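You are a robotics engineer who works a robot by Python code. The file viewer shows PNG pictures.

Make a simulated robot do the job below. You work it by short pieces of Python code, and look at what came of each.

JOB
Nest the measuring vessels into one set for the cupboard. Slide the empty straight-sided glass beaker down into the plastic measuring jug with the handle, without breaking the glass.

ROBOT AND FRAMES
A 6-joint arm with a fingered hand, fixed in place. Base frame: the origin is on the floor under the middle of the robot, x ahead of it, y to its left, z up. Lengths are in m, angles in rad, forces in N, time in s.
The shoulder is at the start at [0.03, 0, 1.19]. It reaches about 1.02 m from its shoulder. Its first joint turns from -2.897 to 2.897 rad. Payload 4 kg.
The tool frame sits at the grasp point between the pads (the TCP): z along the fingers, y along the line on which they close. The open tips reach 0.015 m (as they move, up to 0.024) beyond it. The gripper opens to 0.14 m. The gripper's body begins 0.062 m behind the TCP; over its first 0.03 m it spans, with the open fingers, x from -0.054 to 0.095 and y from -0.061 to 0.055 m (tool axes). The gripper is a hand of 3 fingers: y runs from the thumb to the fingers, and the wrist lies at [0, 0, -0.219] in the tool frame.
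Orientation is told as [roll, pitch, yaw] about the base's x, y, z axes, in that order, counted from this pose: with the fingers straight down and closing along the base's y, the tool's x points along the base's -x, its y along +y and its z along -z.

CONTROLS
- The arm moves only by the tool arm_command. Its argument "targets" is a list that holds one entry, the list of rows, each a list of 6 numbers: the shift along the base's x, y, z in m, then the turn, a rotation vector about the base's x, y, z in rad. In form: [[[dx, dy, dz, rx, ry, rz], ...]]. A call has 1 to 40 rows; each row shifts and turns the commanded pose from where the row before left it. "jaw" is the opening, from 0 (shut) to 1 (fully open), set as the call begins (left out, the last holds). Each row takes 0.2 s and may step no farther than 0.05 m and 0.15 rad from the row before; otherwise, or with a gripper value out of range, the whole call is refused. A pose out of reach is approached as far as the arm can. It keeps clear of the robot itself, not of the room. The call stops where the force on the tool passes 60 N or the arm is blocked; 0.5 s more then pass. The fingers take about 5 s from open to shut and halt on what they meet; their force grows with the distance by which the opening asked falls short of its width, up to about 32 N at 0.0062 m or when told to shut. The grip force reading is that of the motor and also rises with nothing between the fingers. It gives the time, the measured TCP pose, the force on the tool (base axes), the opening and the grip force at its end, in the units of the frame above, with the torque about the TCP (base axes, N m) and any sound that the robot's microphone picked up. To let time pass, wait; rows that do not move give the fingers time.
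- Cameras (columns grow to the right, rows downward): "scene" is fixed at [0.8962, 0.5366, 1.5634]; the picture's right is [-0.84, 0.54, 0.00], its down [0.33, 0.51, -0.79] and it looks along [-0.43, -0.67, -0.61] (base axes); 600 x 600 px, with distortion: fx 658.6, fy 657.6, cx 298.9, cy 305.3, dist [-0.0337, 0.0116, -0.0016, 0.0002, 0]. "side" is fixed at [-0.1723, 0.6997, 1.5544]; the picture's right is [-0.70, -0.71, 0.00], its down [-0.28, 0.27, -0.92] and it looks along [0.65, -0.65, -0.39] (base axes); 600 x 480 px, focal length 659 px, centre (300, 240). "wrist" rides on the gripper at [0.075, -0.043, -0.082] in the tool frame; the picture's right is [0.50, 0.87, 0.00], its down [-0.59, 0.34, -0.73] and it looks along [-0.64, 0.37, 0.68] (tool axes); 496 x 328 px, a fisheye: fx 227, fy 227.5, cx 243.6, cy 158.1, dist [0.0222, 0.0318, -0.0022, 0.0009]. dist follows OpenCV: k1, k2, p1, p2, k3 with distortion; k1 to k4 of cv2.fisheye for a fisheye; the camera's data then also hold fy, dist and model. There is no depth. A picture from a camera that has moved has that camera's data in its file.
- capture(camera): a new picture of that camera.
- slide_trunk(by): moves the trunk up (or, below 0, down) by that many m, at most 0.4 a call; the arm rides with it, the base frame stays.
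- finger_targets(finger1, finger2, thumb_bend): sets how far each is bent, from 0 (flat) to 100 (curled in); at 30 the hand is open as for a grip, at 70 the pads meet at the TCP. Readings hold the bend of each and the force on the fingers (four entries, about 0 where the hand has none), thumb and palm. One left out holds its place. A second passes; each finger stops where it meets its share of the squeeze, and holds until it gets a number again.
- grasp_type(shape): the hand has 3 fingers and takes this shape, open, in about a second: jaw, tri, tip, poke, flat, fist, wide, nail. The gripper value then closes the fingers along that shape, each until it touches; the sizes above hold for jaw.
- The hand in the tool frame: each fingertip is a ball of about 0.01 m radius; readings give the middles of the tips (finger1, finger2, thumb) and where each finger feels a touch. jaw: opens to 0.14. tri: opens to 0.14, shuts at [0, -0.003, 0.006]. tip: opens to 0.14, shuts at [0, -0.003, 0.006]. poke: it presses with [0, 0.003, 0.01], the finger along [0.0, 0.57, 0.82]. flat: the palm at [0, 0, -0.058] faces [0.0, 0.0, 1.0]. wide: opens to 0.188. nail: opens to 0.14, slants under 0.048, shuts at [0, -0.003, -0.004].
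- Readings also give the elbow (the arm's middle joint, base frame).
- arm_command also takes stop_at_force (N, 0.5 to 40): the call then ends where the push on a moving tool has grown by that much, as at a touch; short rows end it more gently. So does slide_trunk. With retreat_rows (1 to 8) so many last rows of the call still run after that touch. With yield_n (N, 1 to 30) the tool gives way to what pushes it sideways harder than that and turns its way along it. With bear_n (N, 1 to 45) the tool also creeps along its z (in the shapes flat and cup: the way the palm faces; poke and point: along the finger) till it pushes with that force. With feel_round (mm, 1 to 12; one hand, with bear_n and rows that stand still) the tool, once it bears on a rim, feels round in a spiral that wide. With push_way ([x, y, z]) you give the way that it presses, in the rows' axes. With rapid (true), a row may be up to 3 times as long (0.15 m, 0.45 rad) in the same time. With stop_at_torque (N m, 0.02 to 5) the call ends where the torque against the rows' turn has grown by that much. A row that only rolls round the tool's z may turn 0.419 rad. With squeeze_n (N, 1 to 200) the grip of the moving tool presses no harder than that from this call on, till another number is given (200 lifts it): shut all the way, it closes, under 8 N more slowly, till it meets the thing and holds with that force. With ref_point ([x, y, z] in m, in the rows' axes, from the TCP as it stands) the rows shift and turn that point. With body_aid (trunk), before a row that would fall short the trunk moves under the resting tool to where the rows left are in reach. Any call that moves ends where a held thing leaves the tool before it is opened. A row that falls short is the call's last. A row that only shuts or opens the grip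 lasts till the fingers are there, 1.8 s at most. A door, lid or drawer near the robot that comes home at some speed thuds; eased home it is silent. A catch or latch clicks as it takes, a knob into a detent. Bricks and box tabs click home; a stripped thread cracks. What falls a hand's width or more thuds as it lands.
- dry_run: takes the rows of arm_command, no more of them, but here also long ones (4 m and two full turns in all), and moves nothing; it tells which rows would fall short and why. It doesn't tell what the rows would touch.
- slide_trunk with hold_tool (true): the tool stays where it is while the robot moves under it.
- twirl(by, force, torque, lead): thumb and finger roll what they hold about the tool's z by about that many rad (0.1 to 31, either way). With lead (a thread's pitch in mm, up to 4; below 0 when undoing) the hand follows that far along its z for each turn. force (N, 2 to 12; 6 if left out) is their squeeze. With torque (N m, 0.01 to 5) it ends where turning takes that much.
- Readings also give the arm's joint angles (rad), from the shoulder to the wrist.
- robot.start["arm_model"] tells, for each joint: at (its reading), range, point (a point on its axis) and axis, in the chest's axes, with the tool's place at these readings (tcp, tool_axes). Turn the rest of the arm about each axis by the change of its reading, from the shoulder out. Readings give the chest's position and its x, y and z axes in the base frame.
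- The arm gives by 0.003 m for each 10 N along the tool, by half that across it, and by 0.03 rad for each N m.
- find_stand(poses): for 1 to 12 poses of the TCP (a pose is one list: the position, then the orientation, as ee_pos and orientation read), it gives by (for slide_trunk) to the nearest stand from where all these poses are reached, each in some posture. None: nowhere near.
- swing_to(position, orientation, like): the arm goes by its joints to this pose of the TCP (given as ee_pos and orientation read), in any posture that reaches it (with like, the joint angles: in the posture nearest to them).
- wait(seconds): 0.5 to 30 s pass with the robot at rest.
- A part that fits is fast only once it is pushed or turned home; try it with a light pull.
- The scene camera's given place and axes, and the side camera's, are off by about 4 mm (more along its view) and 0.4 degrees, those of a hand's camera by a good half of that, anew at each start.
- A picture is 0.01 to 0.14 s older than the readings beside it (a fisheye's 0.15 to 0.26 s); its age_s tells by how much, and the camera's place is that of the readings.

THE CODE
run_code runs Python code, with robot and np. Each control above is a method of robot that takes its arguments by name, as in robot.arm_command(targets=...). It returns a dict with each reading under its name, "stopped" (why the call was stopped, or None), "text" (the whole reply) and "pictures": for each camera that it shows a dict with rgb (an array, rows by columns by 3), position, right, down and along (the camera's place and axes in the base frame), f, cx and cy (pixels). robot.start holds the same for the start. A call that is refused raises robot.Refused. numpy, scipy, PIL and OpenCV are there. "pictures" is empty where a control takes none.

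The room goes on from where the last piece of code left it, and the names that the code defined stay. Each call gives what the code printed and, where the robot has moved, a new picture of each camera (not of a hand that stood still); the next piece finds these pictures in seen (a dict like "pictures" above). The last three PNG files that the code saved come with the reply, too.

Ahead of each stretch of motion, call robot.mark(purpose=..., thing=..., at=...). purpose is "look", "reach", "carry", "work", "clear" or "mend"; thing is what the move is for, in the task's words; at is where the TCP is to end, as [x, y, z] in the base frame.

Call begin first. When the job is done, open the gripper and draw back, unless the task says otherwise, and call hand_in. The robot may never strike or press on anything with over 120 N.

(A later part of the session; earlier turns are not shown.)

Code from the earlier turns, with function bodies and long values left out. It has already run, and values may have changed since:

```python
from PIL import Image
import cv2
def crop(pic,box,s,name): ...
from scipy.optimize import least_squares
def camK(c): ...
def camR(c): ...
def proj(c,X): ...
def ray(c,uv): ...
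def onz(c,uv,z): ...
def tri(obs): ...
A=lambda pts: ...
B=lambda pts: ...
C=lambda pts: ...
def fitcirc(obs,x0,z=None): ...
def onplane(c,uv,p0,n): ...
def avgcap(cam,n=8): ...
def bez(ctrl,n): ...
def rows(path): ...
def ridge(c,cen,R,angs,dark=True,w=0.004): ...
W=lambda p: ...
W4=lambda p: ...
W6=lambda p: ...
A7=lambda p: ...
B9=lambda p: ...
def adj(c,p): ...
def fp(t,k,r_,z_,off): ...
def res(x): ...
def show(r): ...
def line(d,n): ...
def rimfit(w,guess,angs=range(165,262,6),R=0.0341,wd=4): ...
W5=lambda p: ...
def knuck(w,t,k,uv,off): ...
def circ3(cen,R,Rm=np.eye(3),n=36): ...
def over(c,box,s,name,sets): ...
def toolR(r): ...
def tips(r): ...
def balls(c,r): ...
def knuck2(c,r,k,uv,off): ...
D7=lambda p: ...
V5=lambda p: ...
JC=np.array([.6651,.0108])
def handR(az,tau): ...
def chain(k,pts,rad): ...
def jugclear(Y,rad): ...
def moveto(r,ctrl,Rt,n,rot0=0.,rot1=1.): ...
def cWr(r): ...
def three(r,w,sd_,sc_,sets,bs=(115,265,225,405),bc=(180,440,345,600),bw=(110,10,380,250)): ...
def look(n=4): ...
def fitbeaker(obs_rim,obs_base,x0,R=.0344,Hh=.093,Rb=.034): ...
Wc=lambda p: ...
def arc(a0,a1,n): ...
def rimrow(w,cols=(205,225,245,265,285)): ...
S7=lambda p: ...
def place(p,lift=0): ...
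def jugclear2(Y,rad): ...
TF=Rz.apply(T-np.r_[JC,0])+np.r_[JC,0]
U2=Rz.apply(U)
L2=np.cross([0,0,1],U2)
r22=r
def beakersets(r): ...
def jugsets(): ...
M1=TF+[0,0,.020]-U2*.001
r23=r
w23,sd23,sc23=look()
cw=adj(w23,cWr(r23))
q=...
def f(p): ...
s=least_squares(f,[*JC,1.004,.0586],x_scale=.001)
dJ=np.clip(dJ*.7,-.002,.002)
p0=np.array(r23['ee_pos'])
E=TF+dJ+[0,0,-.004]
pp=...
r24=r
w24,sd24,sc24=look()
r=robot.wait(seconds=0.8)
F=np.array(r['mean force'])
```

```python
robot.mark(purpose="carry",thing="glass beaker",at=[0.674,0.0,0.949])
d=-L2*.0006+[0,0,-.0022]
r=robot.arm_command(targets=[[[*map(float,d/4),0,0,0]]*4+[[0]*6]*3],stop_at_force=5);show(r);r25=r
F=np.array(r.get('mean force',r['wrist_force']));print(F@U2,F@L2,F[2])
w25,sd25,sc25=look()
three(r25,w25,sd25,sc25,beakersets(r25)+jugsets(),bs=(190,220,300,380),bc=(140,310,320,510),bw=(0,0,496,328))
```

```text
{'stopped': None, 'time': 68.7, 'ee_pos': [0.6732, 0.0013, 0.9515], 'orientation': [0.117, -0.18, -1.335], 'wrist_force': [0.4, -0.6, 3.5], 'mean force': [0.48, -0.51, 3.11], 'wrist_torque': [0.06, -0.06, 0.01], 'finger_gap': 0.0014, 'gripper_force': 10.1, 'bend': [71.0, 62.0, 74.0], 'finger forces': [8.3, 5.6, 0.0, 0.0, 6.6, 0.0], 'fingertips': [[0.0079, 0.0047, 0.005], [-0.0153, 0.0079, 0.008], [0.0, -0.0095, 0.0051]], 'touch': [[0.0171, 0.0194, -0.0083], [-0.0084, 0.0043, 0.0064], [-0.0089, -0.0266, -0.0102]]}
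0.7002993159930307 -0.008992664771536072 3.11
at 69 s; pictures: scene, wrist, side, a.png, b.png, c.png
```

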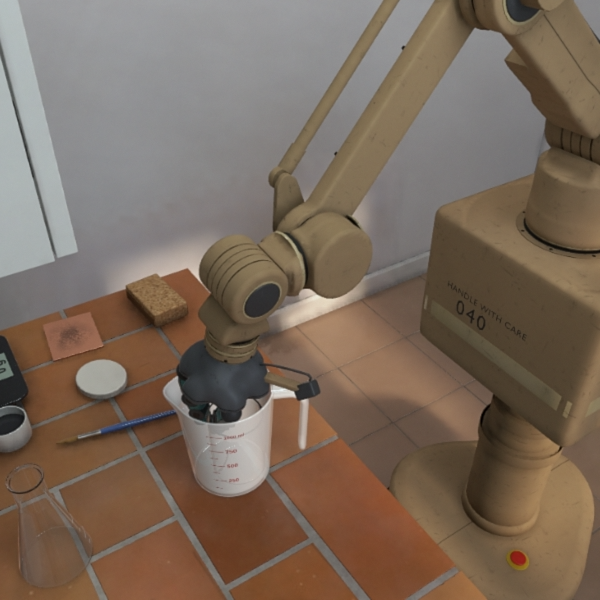

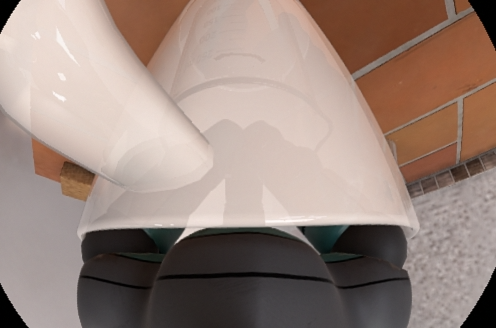

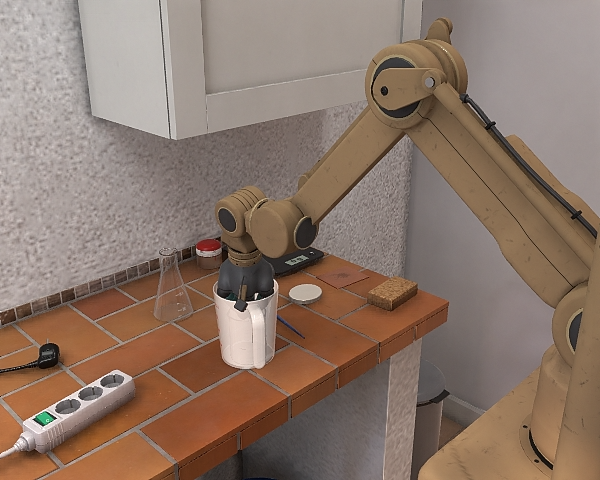

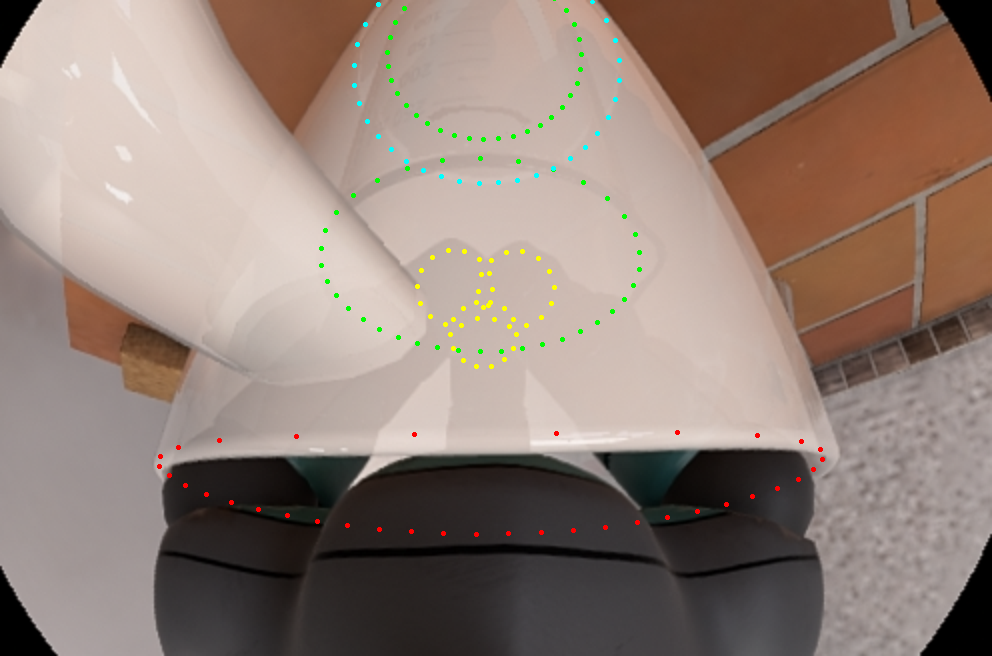

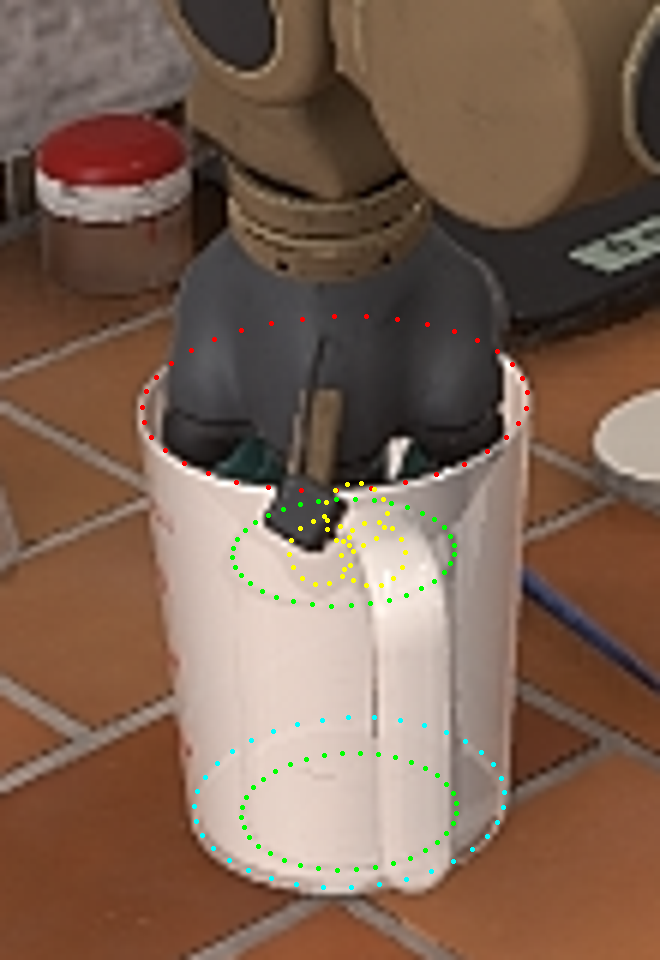

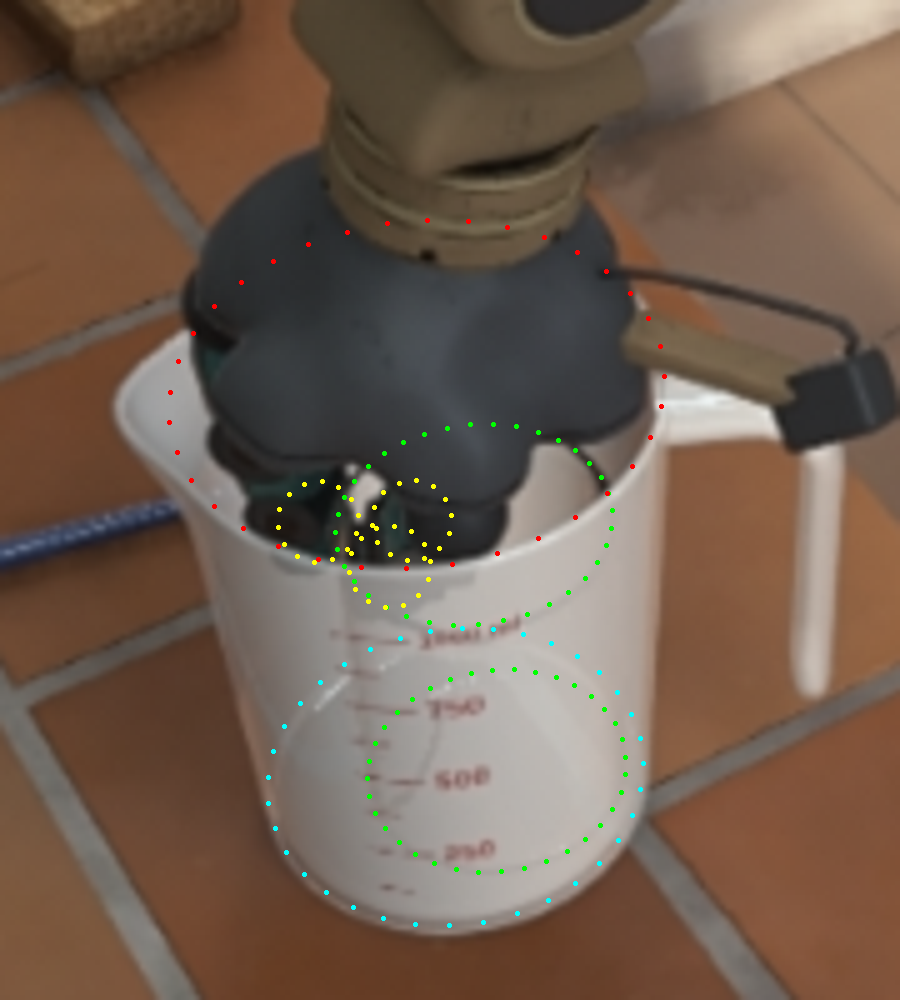

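```python
robot.mark(purpose="clear",thing="glass beaker",at=[0.674,0.001,1.05])
r=robot.finger_targets(finger2=64);show(r);r26=r
w26,sd26,sc26=look()
three(r26,w26,sd26,sc26,beakersets(r26)+jugsets(),bs=(190,220,300,380),bc=(140,310,320,510),bw=(0,0,496,328))
```

```text
{'stopped': None, 'time': 70.0, 'ee_pos': [0.6737, 0.0016, 0.9517], 'orientation': [0.111, -0.177, -1.341], 'wrist_force': [0.0, 1.0, 1.6], 'mean force': [-0.69, 0.12, 2.07], 'wrist_torque': [0.24, 0.06, 0.0], 'finger_gap': 0.0011, 'gripper_force': 54.9, 'bend': [72.0, 68.0, 74.0], 'finger forces': [24.7, 42.4, 0.1, 0.1, 42.4, 0.0], 'fingertips': [[0.0072, 0.0049, 0.0053], [-0.0155, 0.0088, 0.0065], [0.0, -0.0087, 0.0045]], 'touch': [[0.0496, 0.0288, -0.0611], [-0.0425, 0.0258, -0.0205], [0.002, -0.0547, -0.0572]]}
at 70 s; pictures: scene, wrist, side, a.png, b.png, c.png
```

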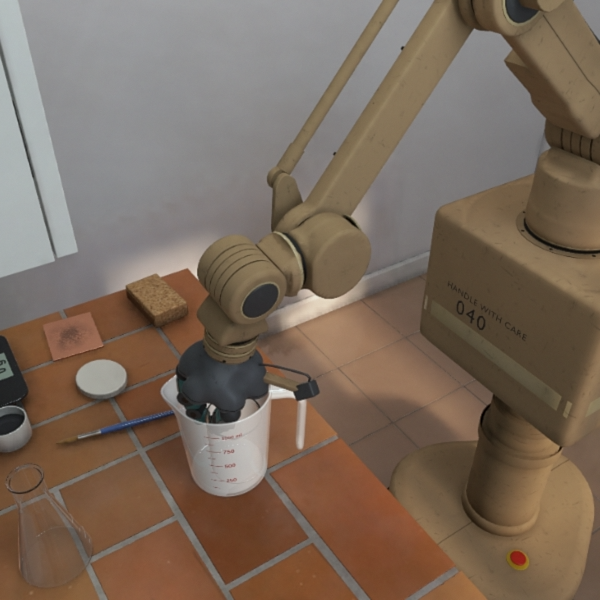

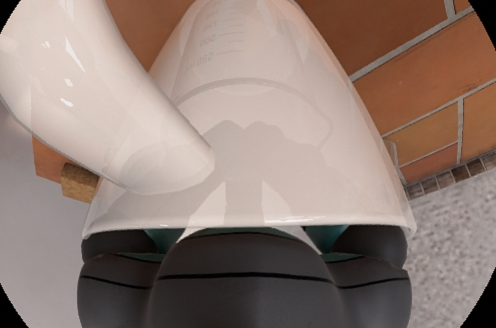

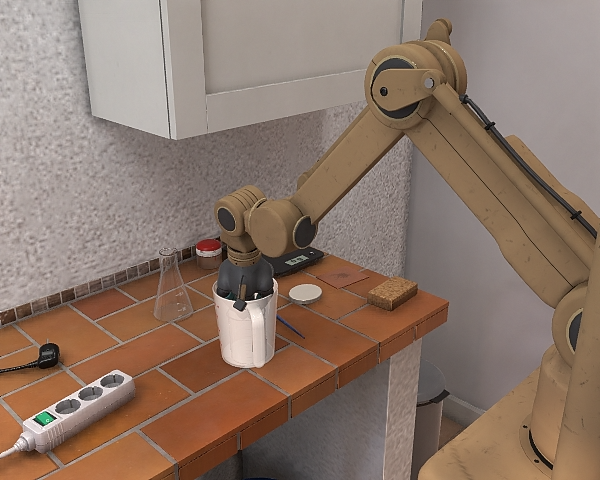

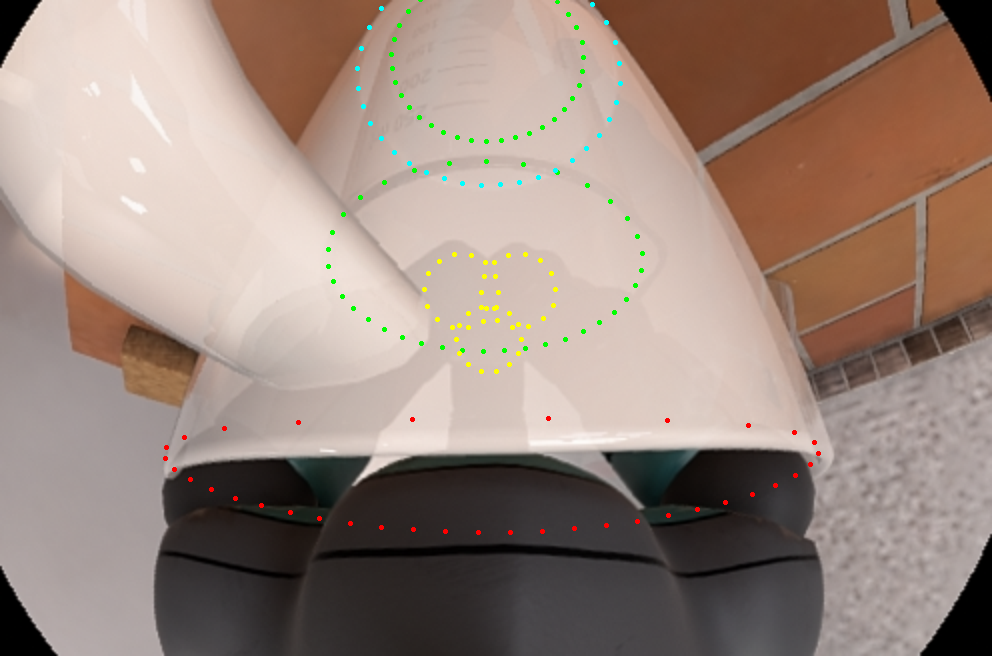

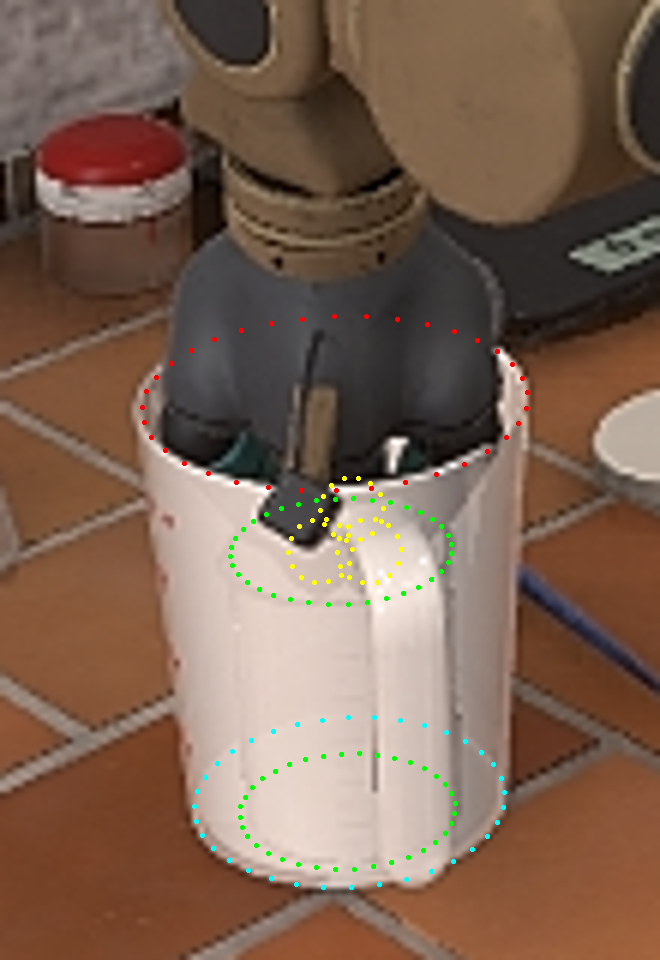

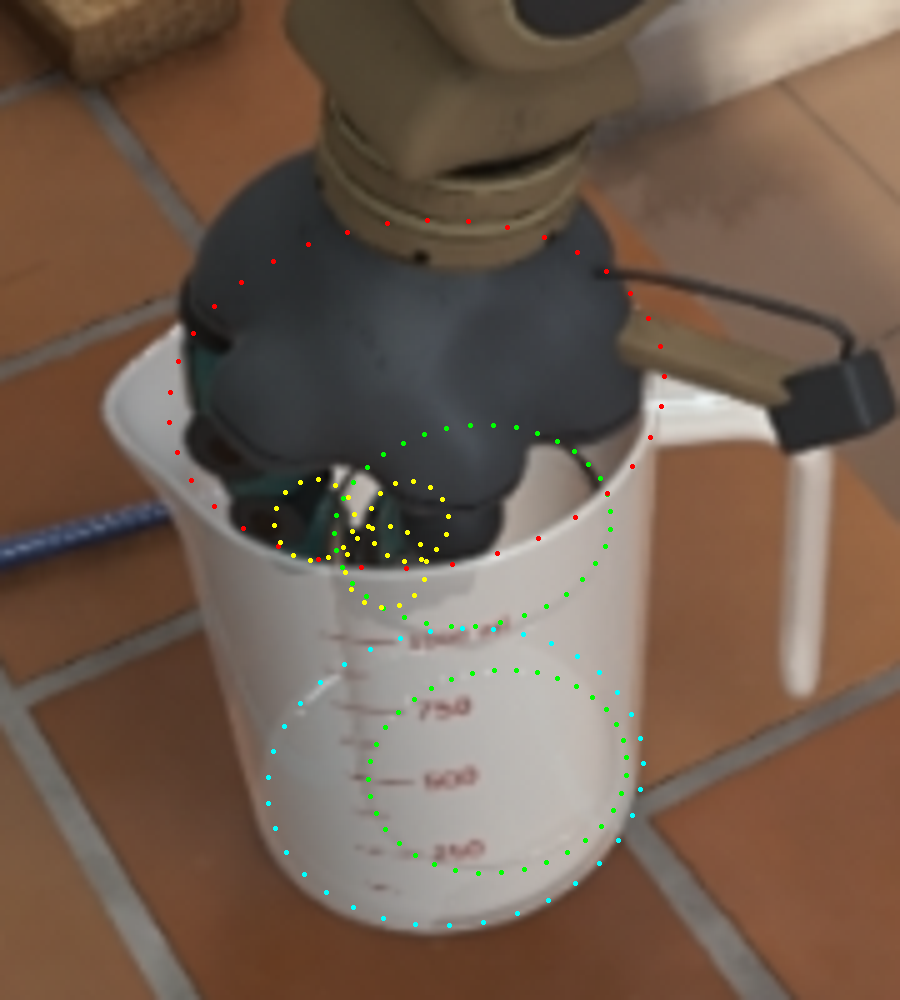

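```python
robot.mark(purpose="mend",thing="plastic measuring jug",at=[0.674,0.001,0.952])
r=robot.finger_targets(finger2=70);show(r);r27=r
w27,sd27,sc27=look()
three(r27,w27,sd27,sc27,beakersets(r27)+jugsets(),bs=(190,220,300,380),bc=(140,310,320,510),bw=(0,0,496,328))
```

```text
{'stopped': None, 'time': 70.9, 'ee_pos': [0.6737, 0.001, 0.9515], 'orientation': [0.113, -0.184, -1.343], 'wrist_force': [0.8, -0.6, 1.5], 'mean force': [0.49, -0.67, 1.91], 'wrist_torque': [0.07, 0.02, 0.01], 'finger_gap': 0.0008, 'gripper_force': 5.1, 'bend': [72.0, 67.0, 74.0], 'finger forces': [3.5, 3.1, 0.0, 0.0, 3.2, 0.1], 'fingertips': [[0.0068, 0.0045, 0.0034], [-0.0156, 0.0082, 0.0071], [0.0005, -0.0106, 0.0061]], 'touch': [[0.0492, 0.0288, -0.0627], [-0.0084, 0.0039, 0.0058], [-0.01, -0.0264, -0.0106]]}
at 71 s; pictures: scene, wrist, side, a.png, b.png, c.png
```

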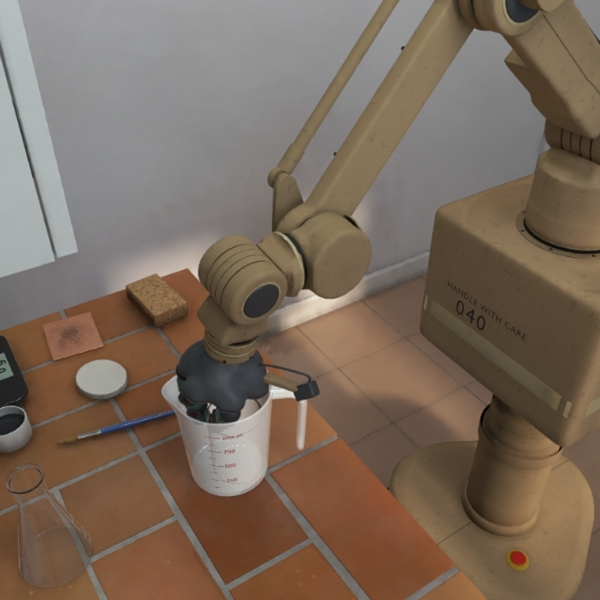

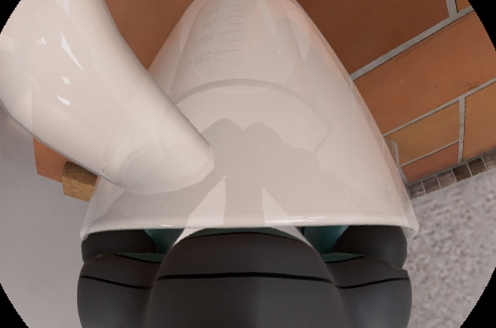

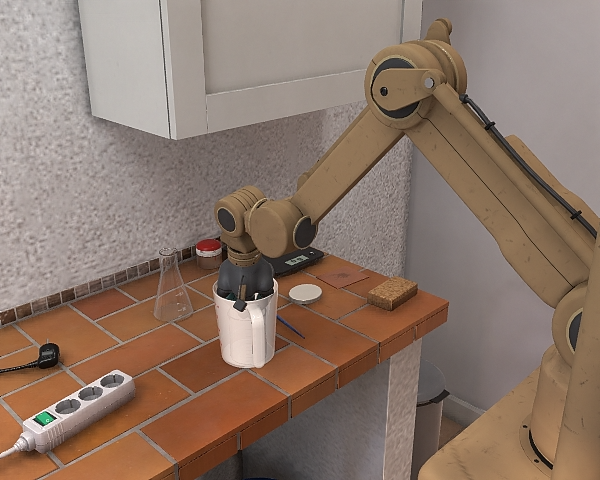

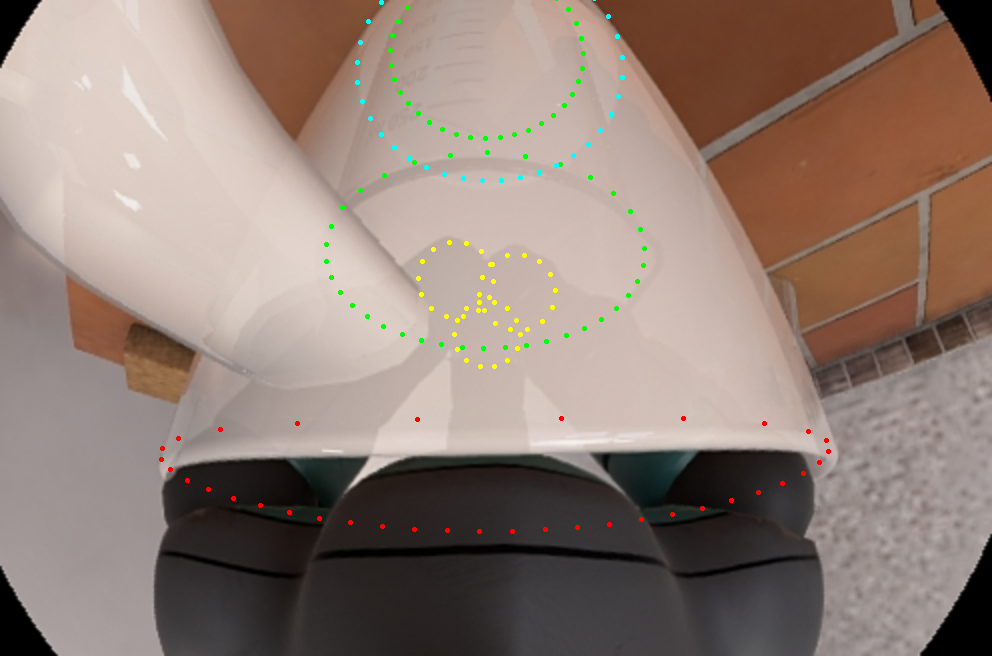

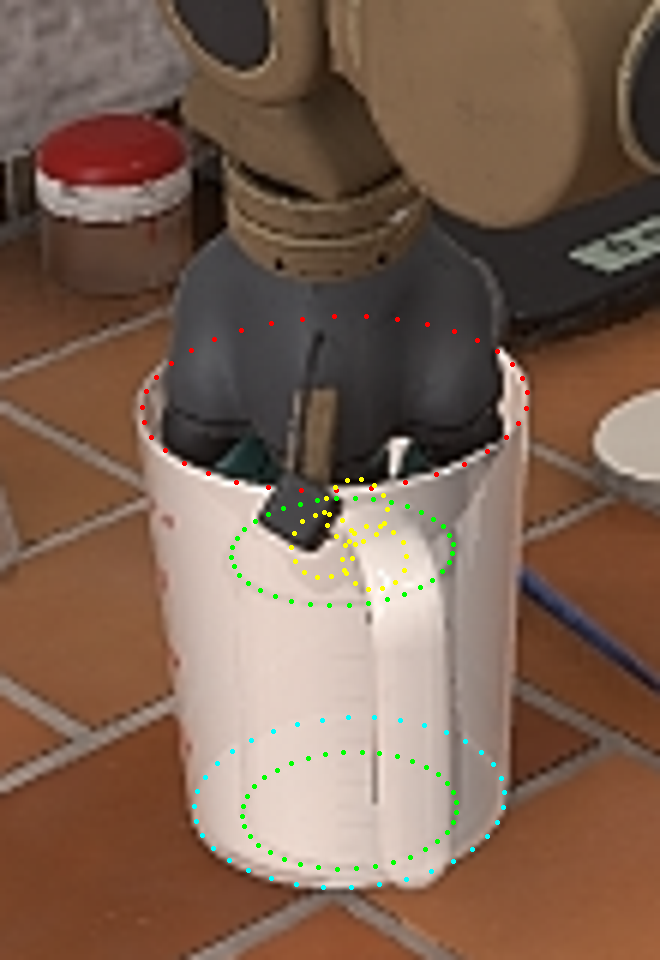

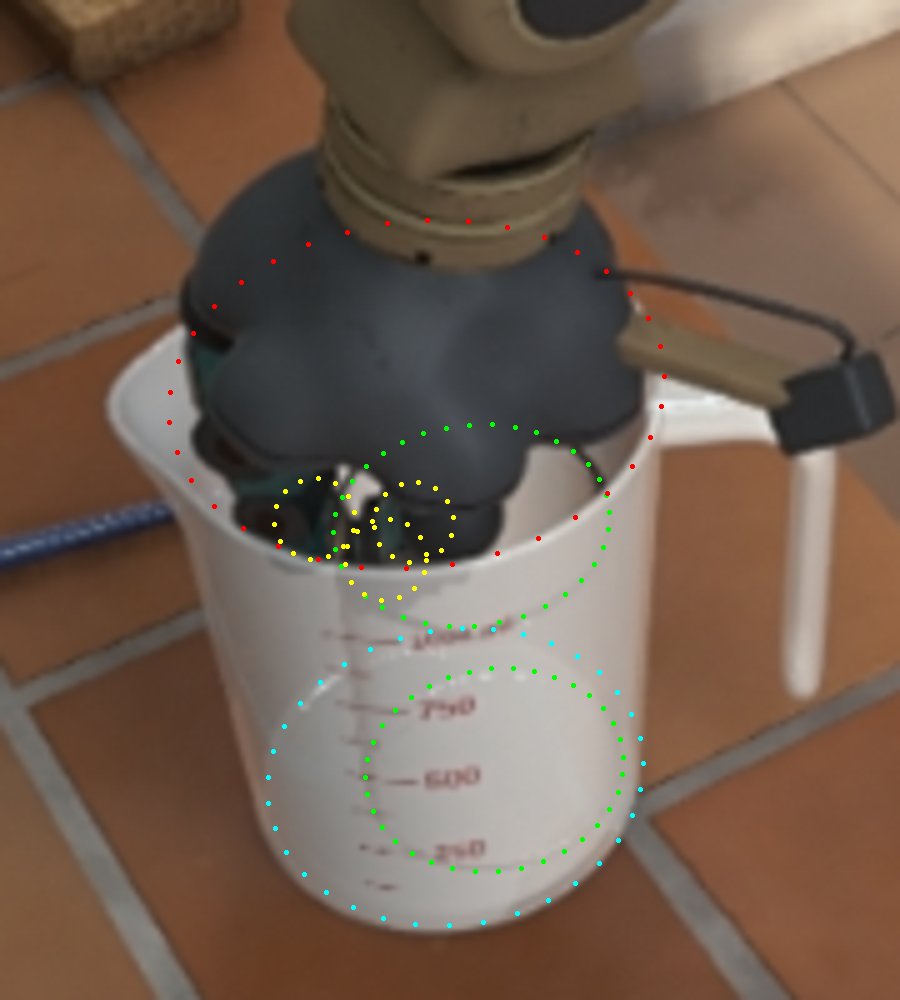

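```python
robot.mark(purpose="clear",thing="glass beaker",at=[0.6745,0.0,0.956])
d=U2*.0008+[0,0,.0052];rv=-L2*np.radians(2)
k=np.diff((1-np.cos(np.pi*np.linspace(0,1,5)))/2)
r=robot.arm_command(targets=[[[float(v) for v in np.r_[d,rv]*a] for a in k]],squeeze_n=10);show(r)
r=robot.finger_targets(finger2=65.2);show(r);r28=r
w28,sd28,sc28=look()
three(r28,w28,sd28,sc28,beakersets(r28)+jugsets(),bs=(190,220,300,380),bc=(140,310,320,510),bw=(0,0,496,328))
```

```text
{'stopped': None, 'time': 72.2, 'ee_pos': [0.6745, -0.0, 0.9543], 'orientation': [0.131, -0.214, -1.346], 'wrist_force': [-0.3, 0.4, -0.9], 'wrist_torque': [0.04, 0.0, 0.03], 'finger_gap': 0.002, 'gripper_force': 6.1, 'bend': [71.0, 61.0, 75.0], 'finger forces': [4.0, 3.0, 0.0, 0.0, 3.9, 0.1], 'fingertips': [[0.0077, 0.005, 0.0054], [-0.0144, 0.0089, 0.0095], [-0.0004, -0.0101, 0.0052]], 'touch': [[0.017, 0.0198, -0.0066], [-0.0079, 0.0042, 0.0067], [-0.0098, -0.0238, -0.0081]]}
{'stopped': None, 'time': 73.2, 'ee_pos': [0.6748, -0.0003, 0.954], 'orientation': [0.13, -0.212, -1.345], 'wrist_force': [1.0, -0.6, 0.9], 'mean force': [0.46, -0.77, -0.11], 'wrist_torque': [0.04, 0.01, -0.04], 'finger_gap': 0.0024, 'gripper_force': 1.1, 'bend': [71.0, 61.0, 75.0], 'finger forces': [0.7, 0.7, 0.1, 0.0, 0.5, 0.1], 'fingertips': [[0.0077, 0.005, 0.0054], [-0.0169, 0.0101, 0.0088], [-0.0004, -0.0101, 0.0052]], 'touch': [[0.0493, 0.0284, -0.0587], [-0.0091, 0.0043, 0.0069], [0.0023, -0.0552, -0.0579]]}
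at 73 s; pictures: scene, wrist, side, a.png, b.png, c.png
```

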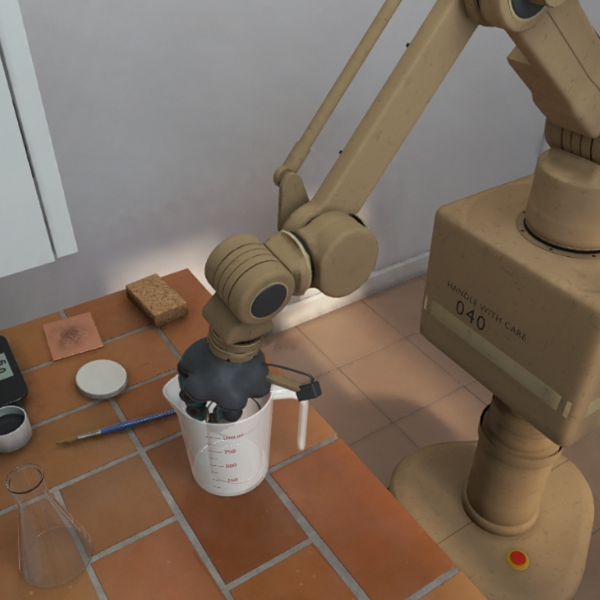

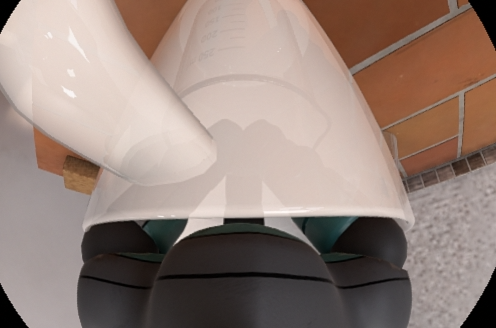

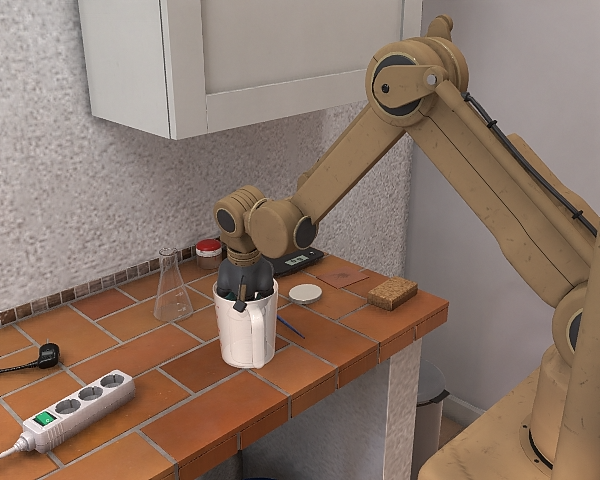

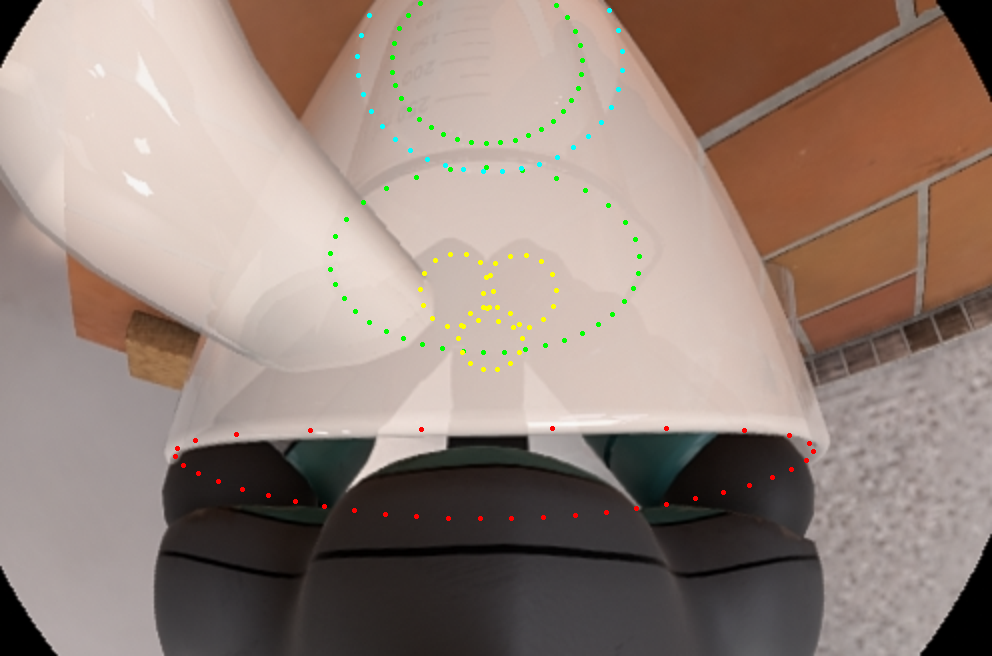

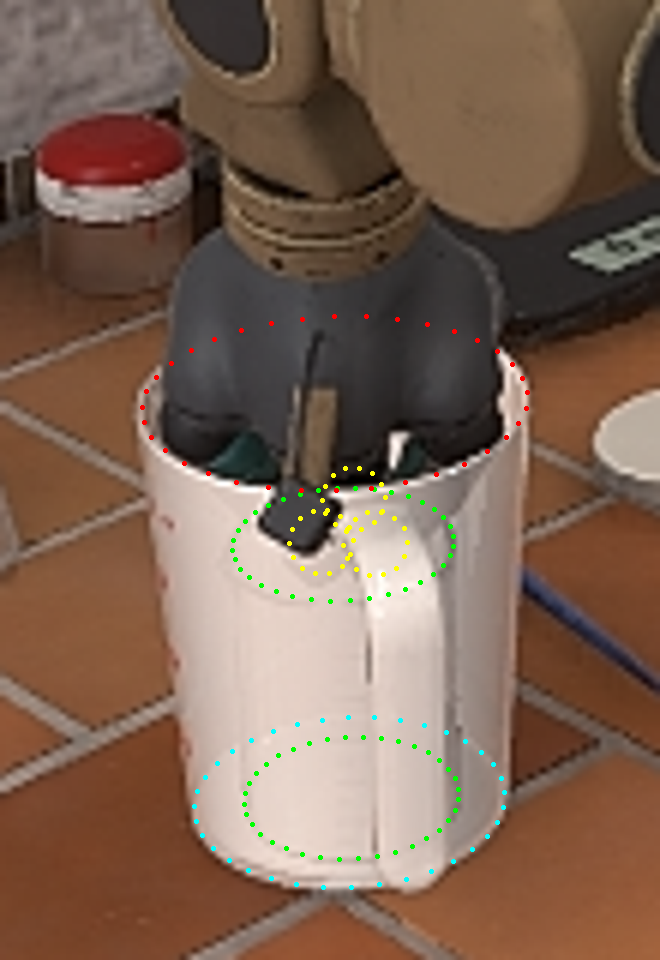

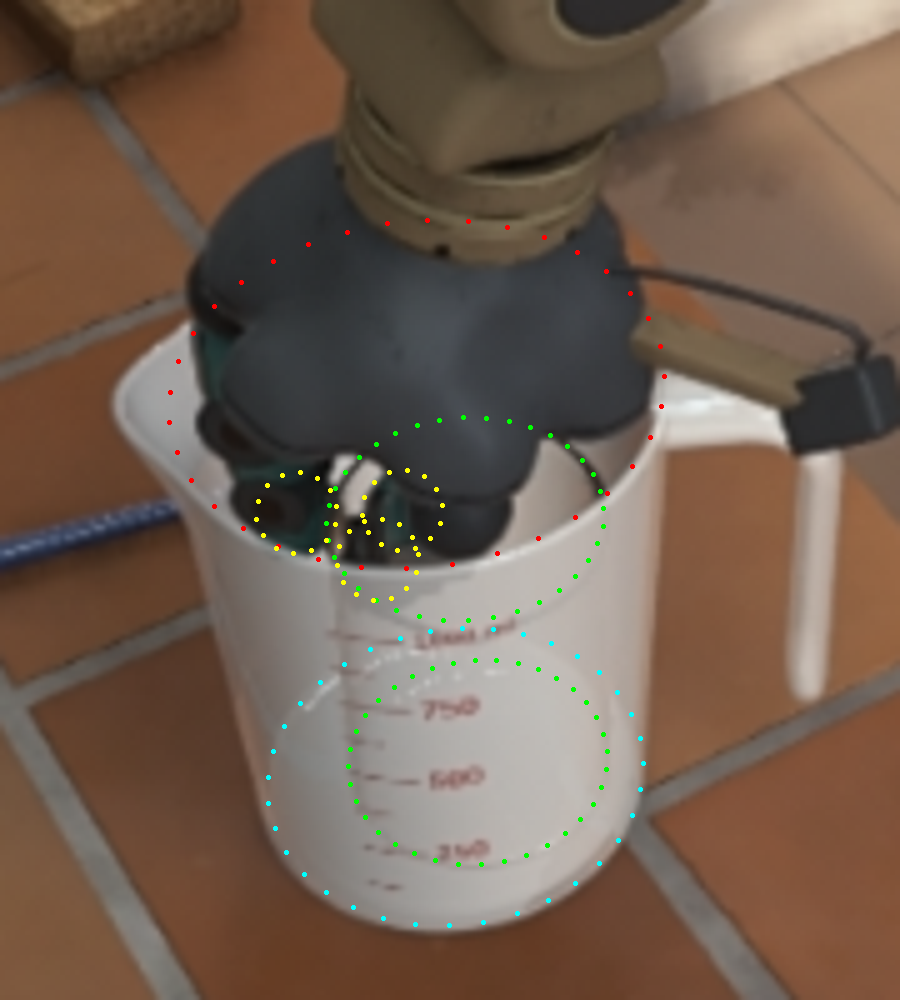

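```python
robot.mark(purpose="clear",thing="glass beaker",at=[0.674,0.0,1.06])
r=robot.arm_command(targets=[line([0,0,.010],4)]);show(r);r29=r
w29,sd29,sc29=look()
three(r29,w29,sd29,sc29,beakersets(r25)+jugsets(),bs=(190,220,300,380),bc=(140,310,320,510),bw=(0,0,496,328))
```

```text
{'stopped': None, 'time': 74.4, 'ee_pos': [0.6739, 0.0011, 0.9667], 'orientation': [0.132, -0.215, -1.347], 'wrist_force': [-0.6, -0.8, -1.2], 'wrist_torque': [0.0, -0.01, 0.01], 'finger_gap': 0.0023, 'gripper_force': 2.1, 'bend': [71.0, 61.0, 75.0], 'finger forces': [1.7, 2.0, 0.1, 0.1, 1.6, 0.0], 'fingertips': [[0.0077, 0.005, 0.0054], [-0.0165, 0.0089, 0.0091], [-0.0004, -0.0101, 0.0052]], 'touch': [[0.0145, 0.0186, -0.0018], [-0.0091, 0.0035, 0.0082], [-0.0103, -0.0208, -0.0027]]}
at 74 s; pictures: scene, wrist, side, a.png, b.png, c.png
```

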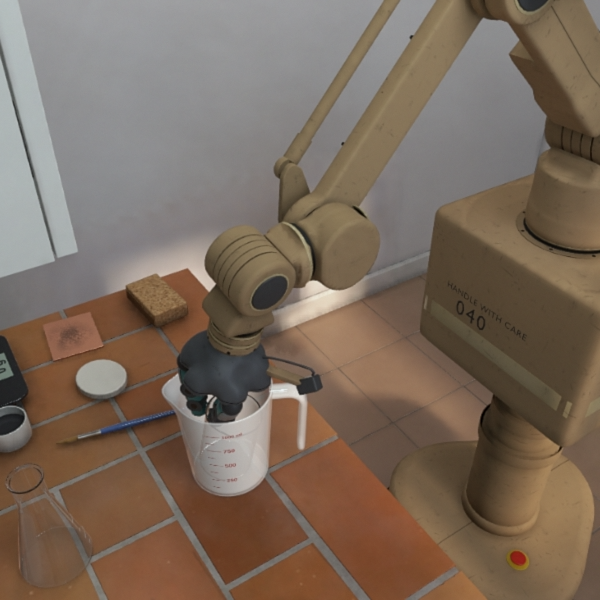

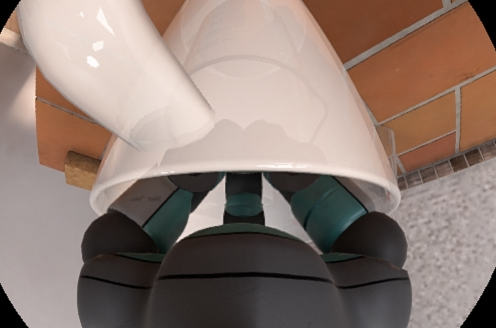

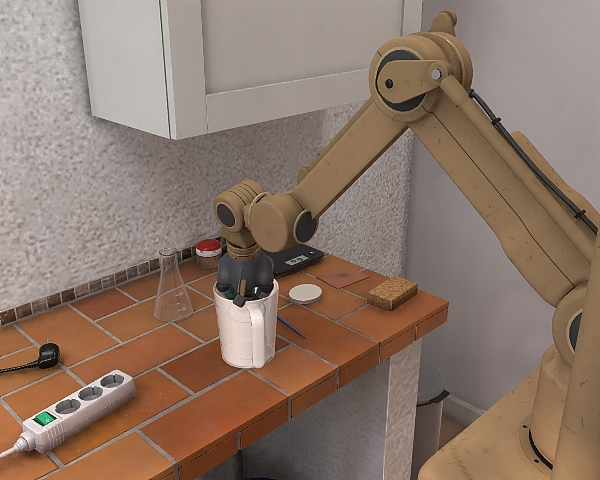

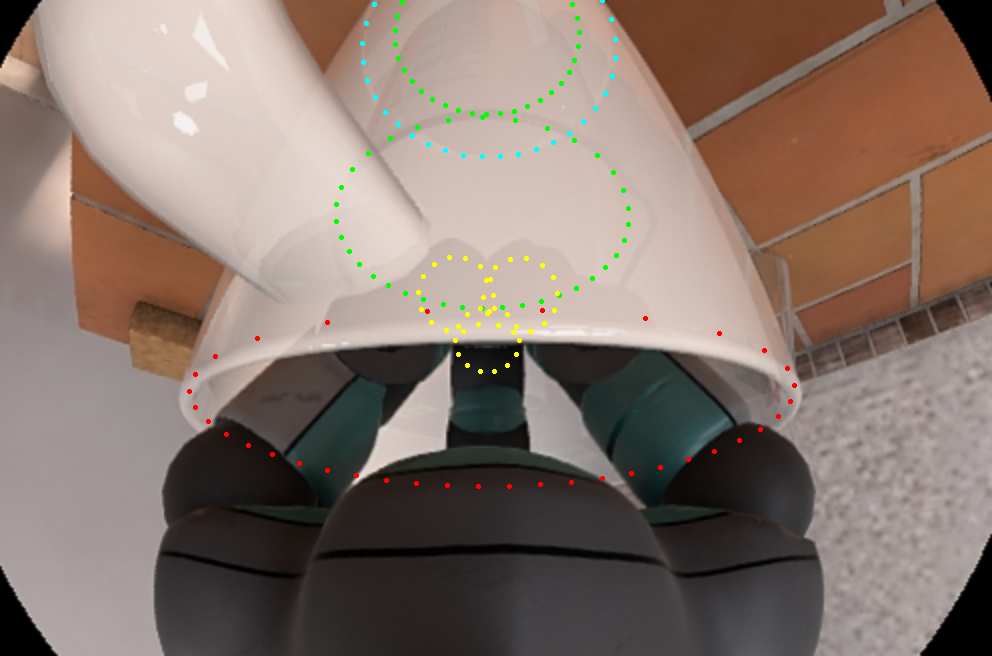

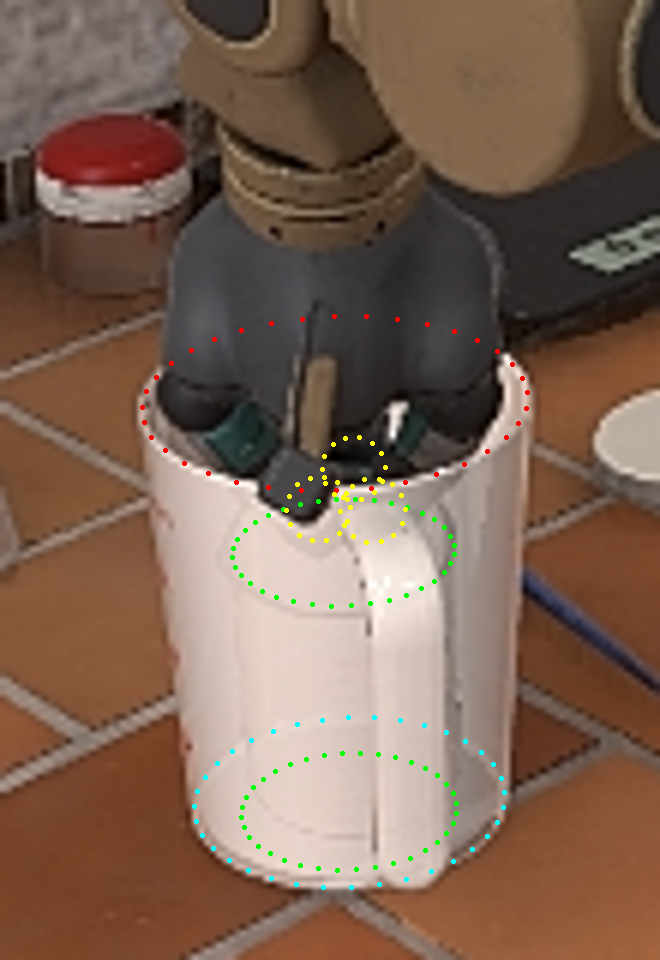

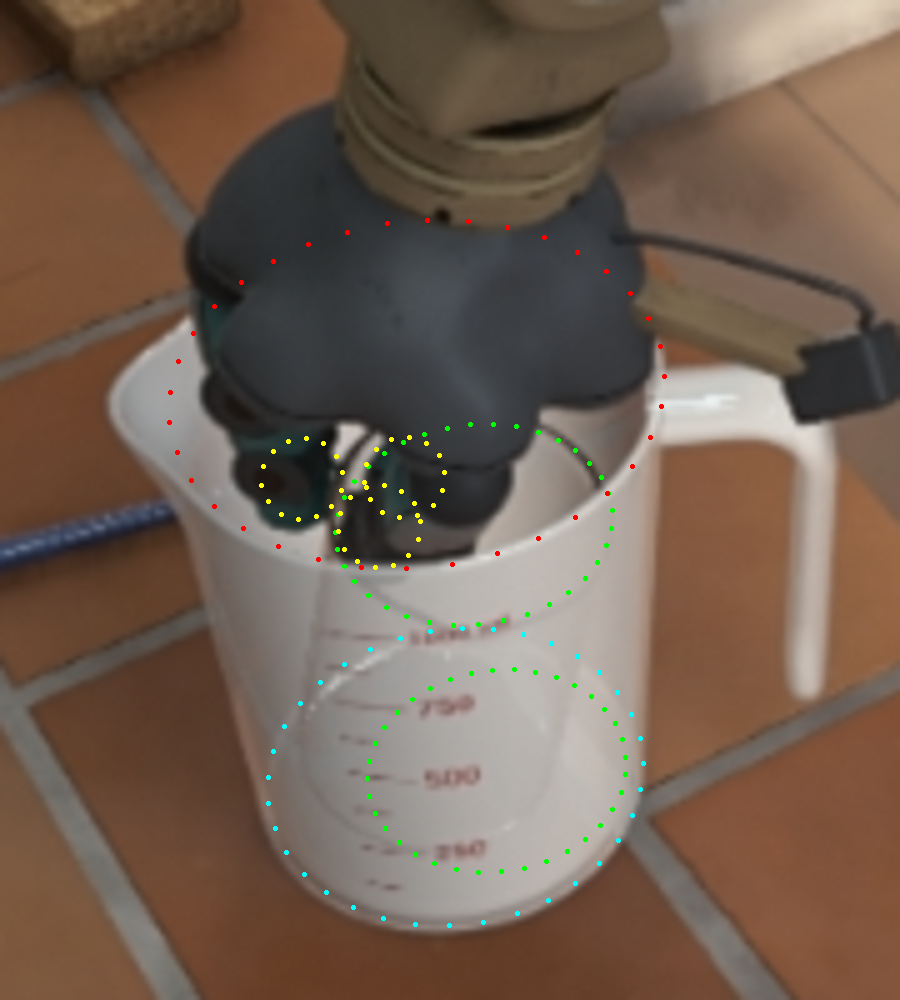

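```python
def enh(c,box,s,name):
    g=np.asarray(c['rgb'],np.float32).mean(2);g=np.clip(128+(g-cv2.medianBlur(g.astype(np.uint8),9))*9,0,255)
    im=Image.fromarray(g.astype(np.uint8)).crop(box);im.resize((im.width*s,im.height*s),Image.BICUBIC).save(name)
w29,sd29,sc29=look(16)
enh(w29,(130,0,360,200),5,'a.png');enh(sd29,(205,275,290,375),10,'b.png');enh(sc29,(170,380,290,500),9,'c.png')
```

```text
at 74 s; pictures: a.png, b.png, c.png
```

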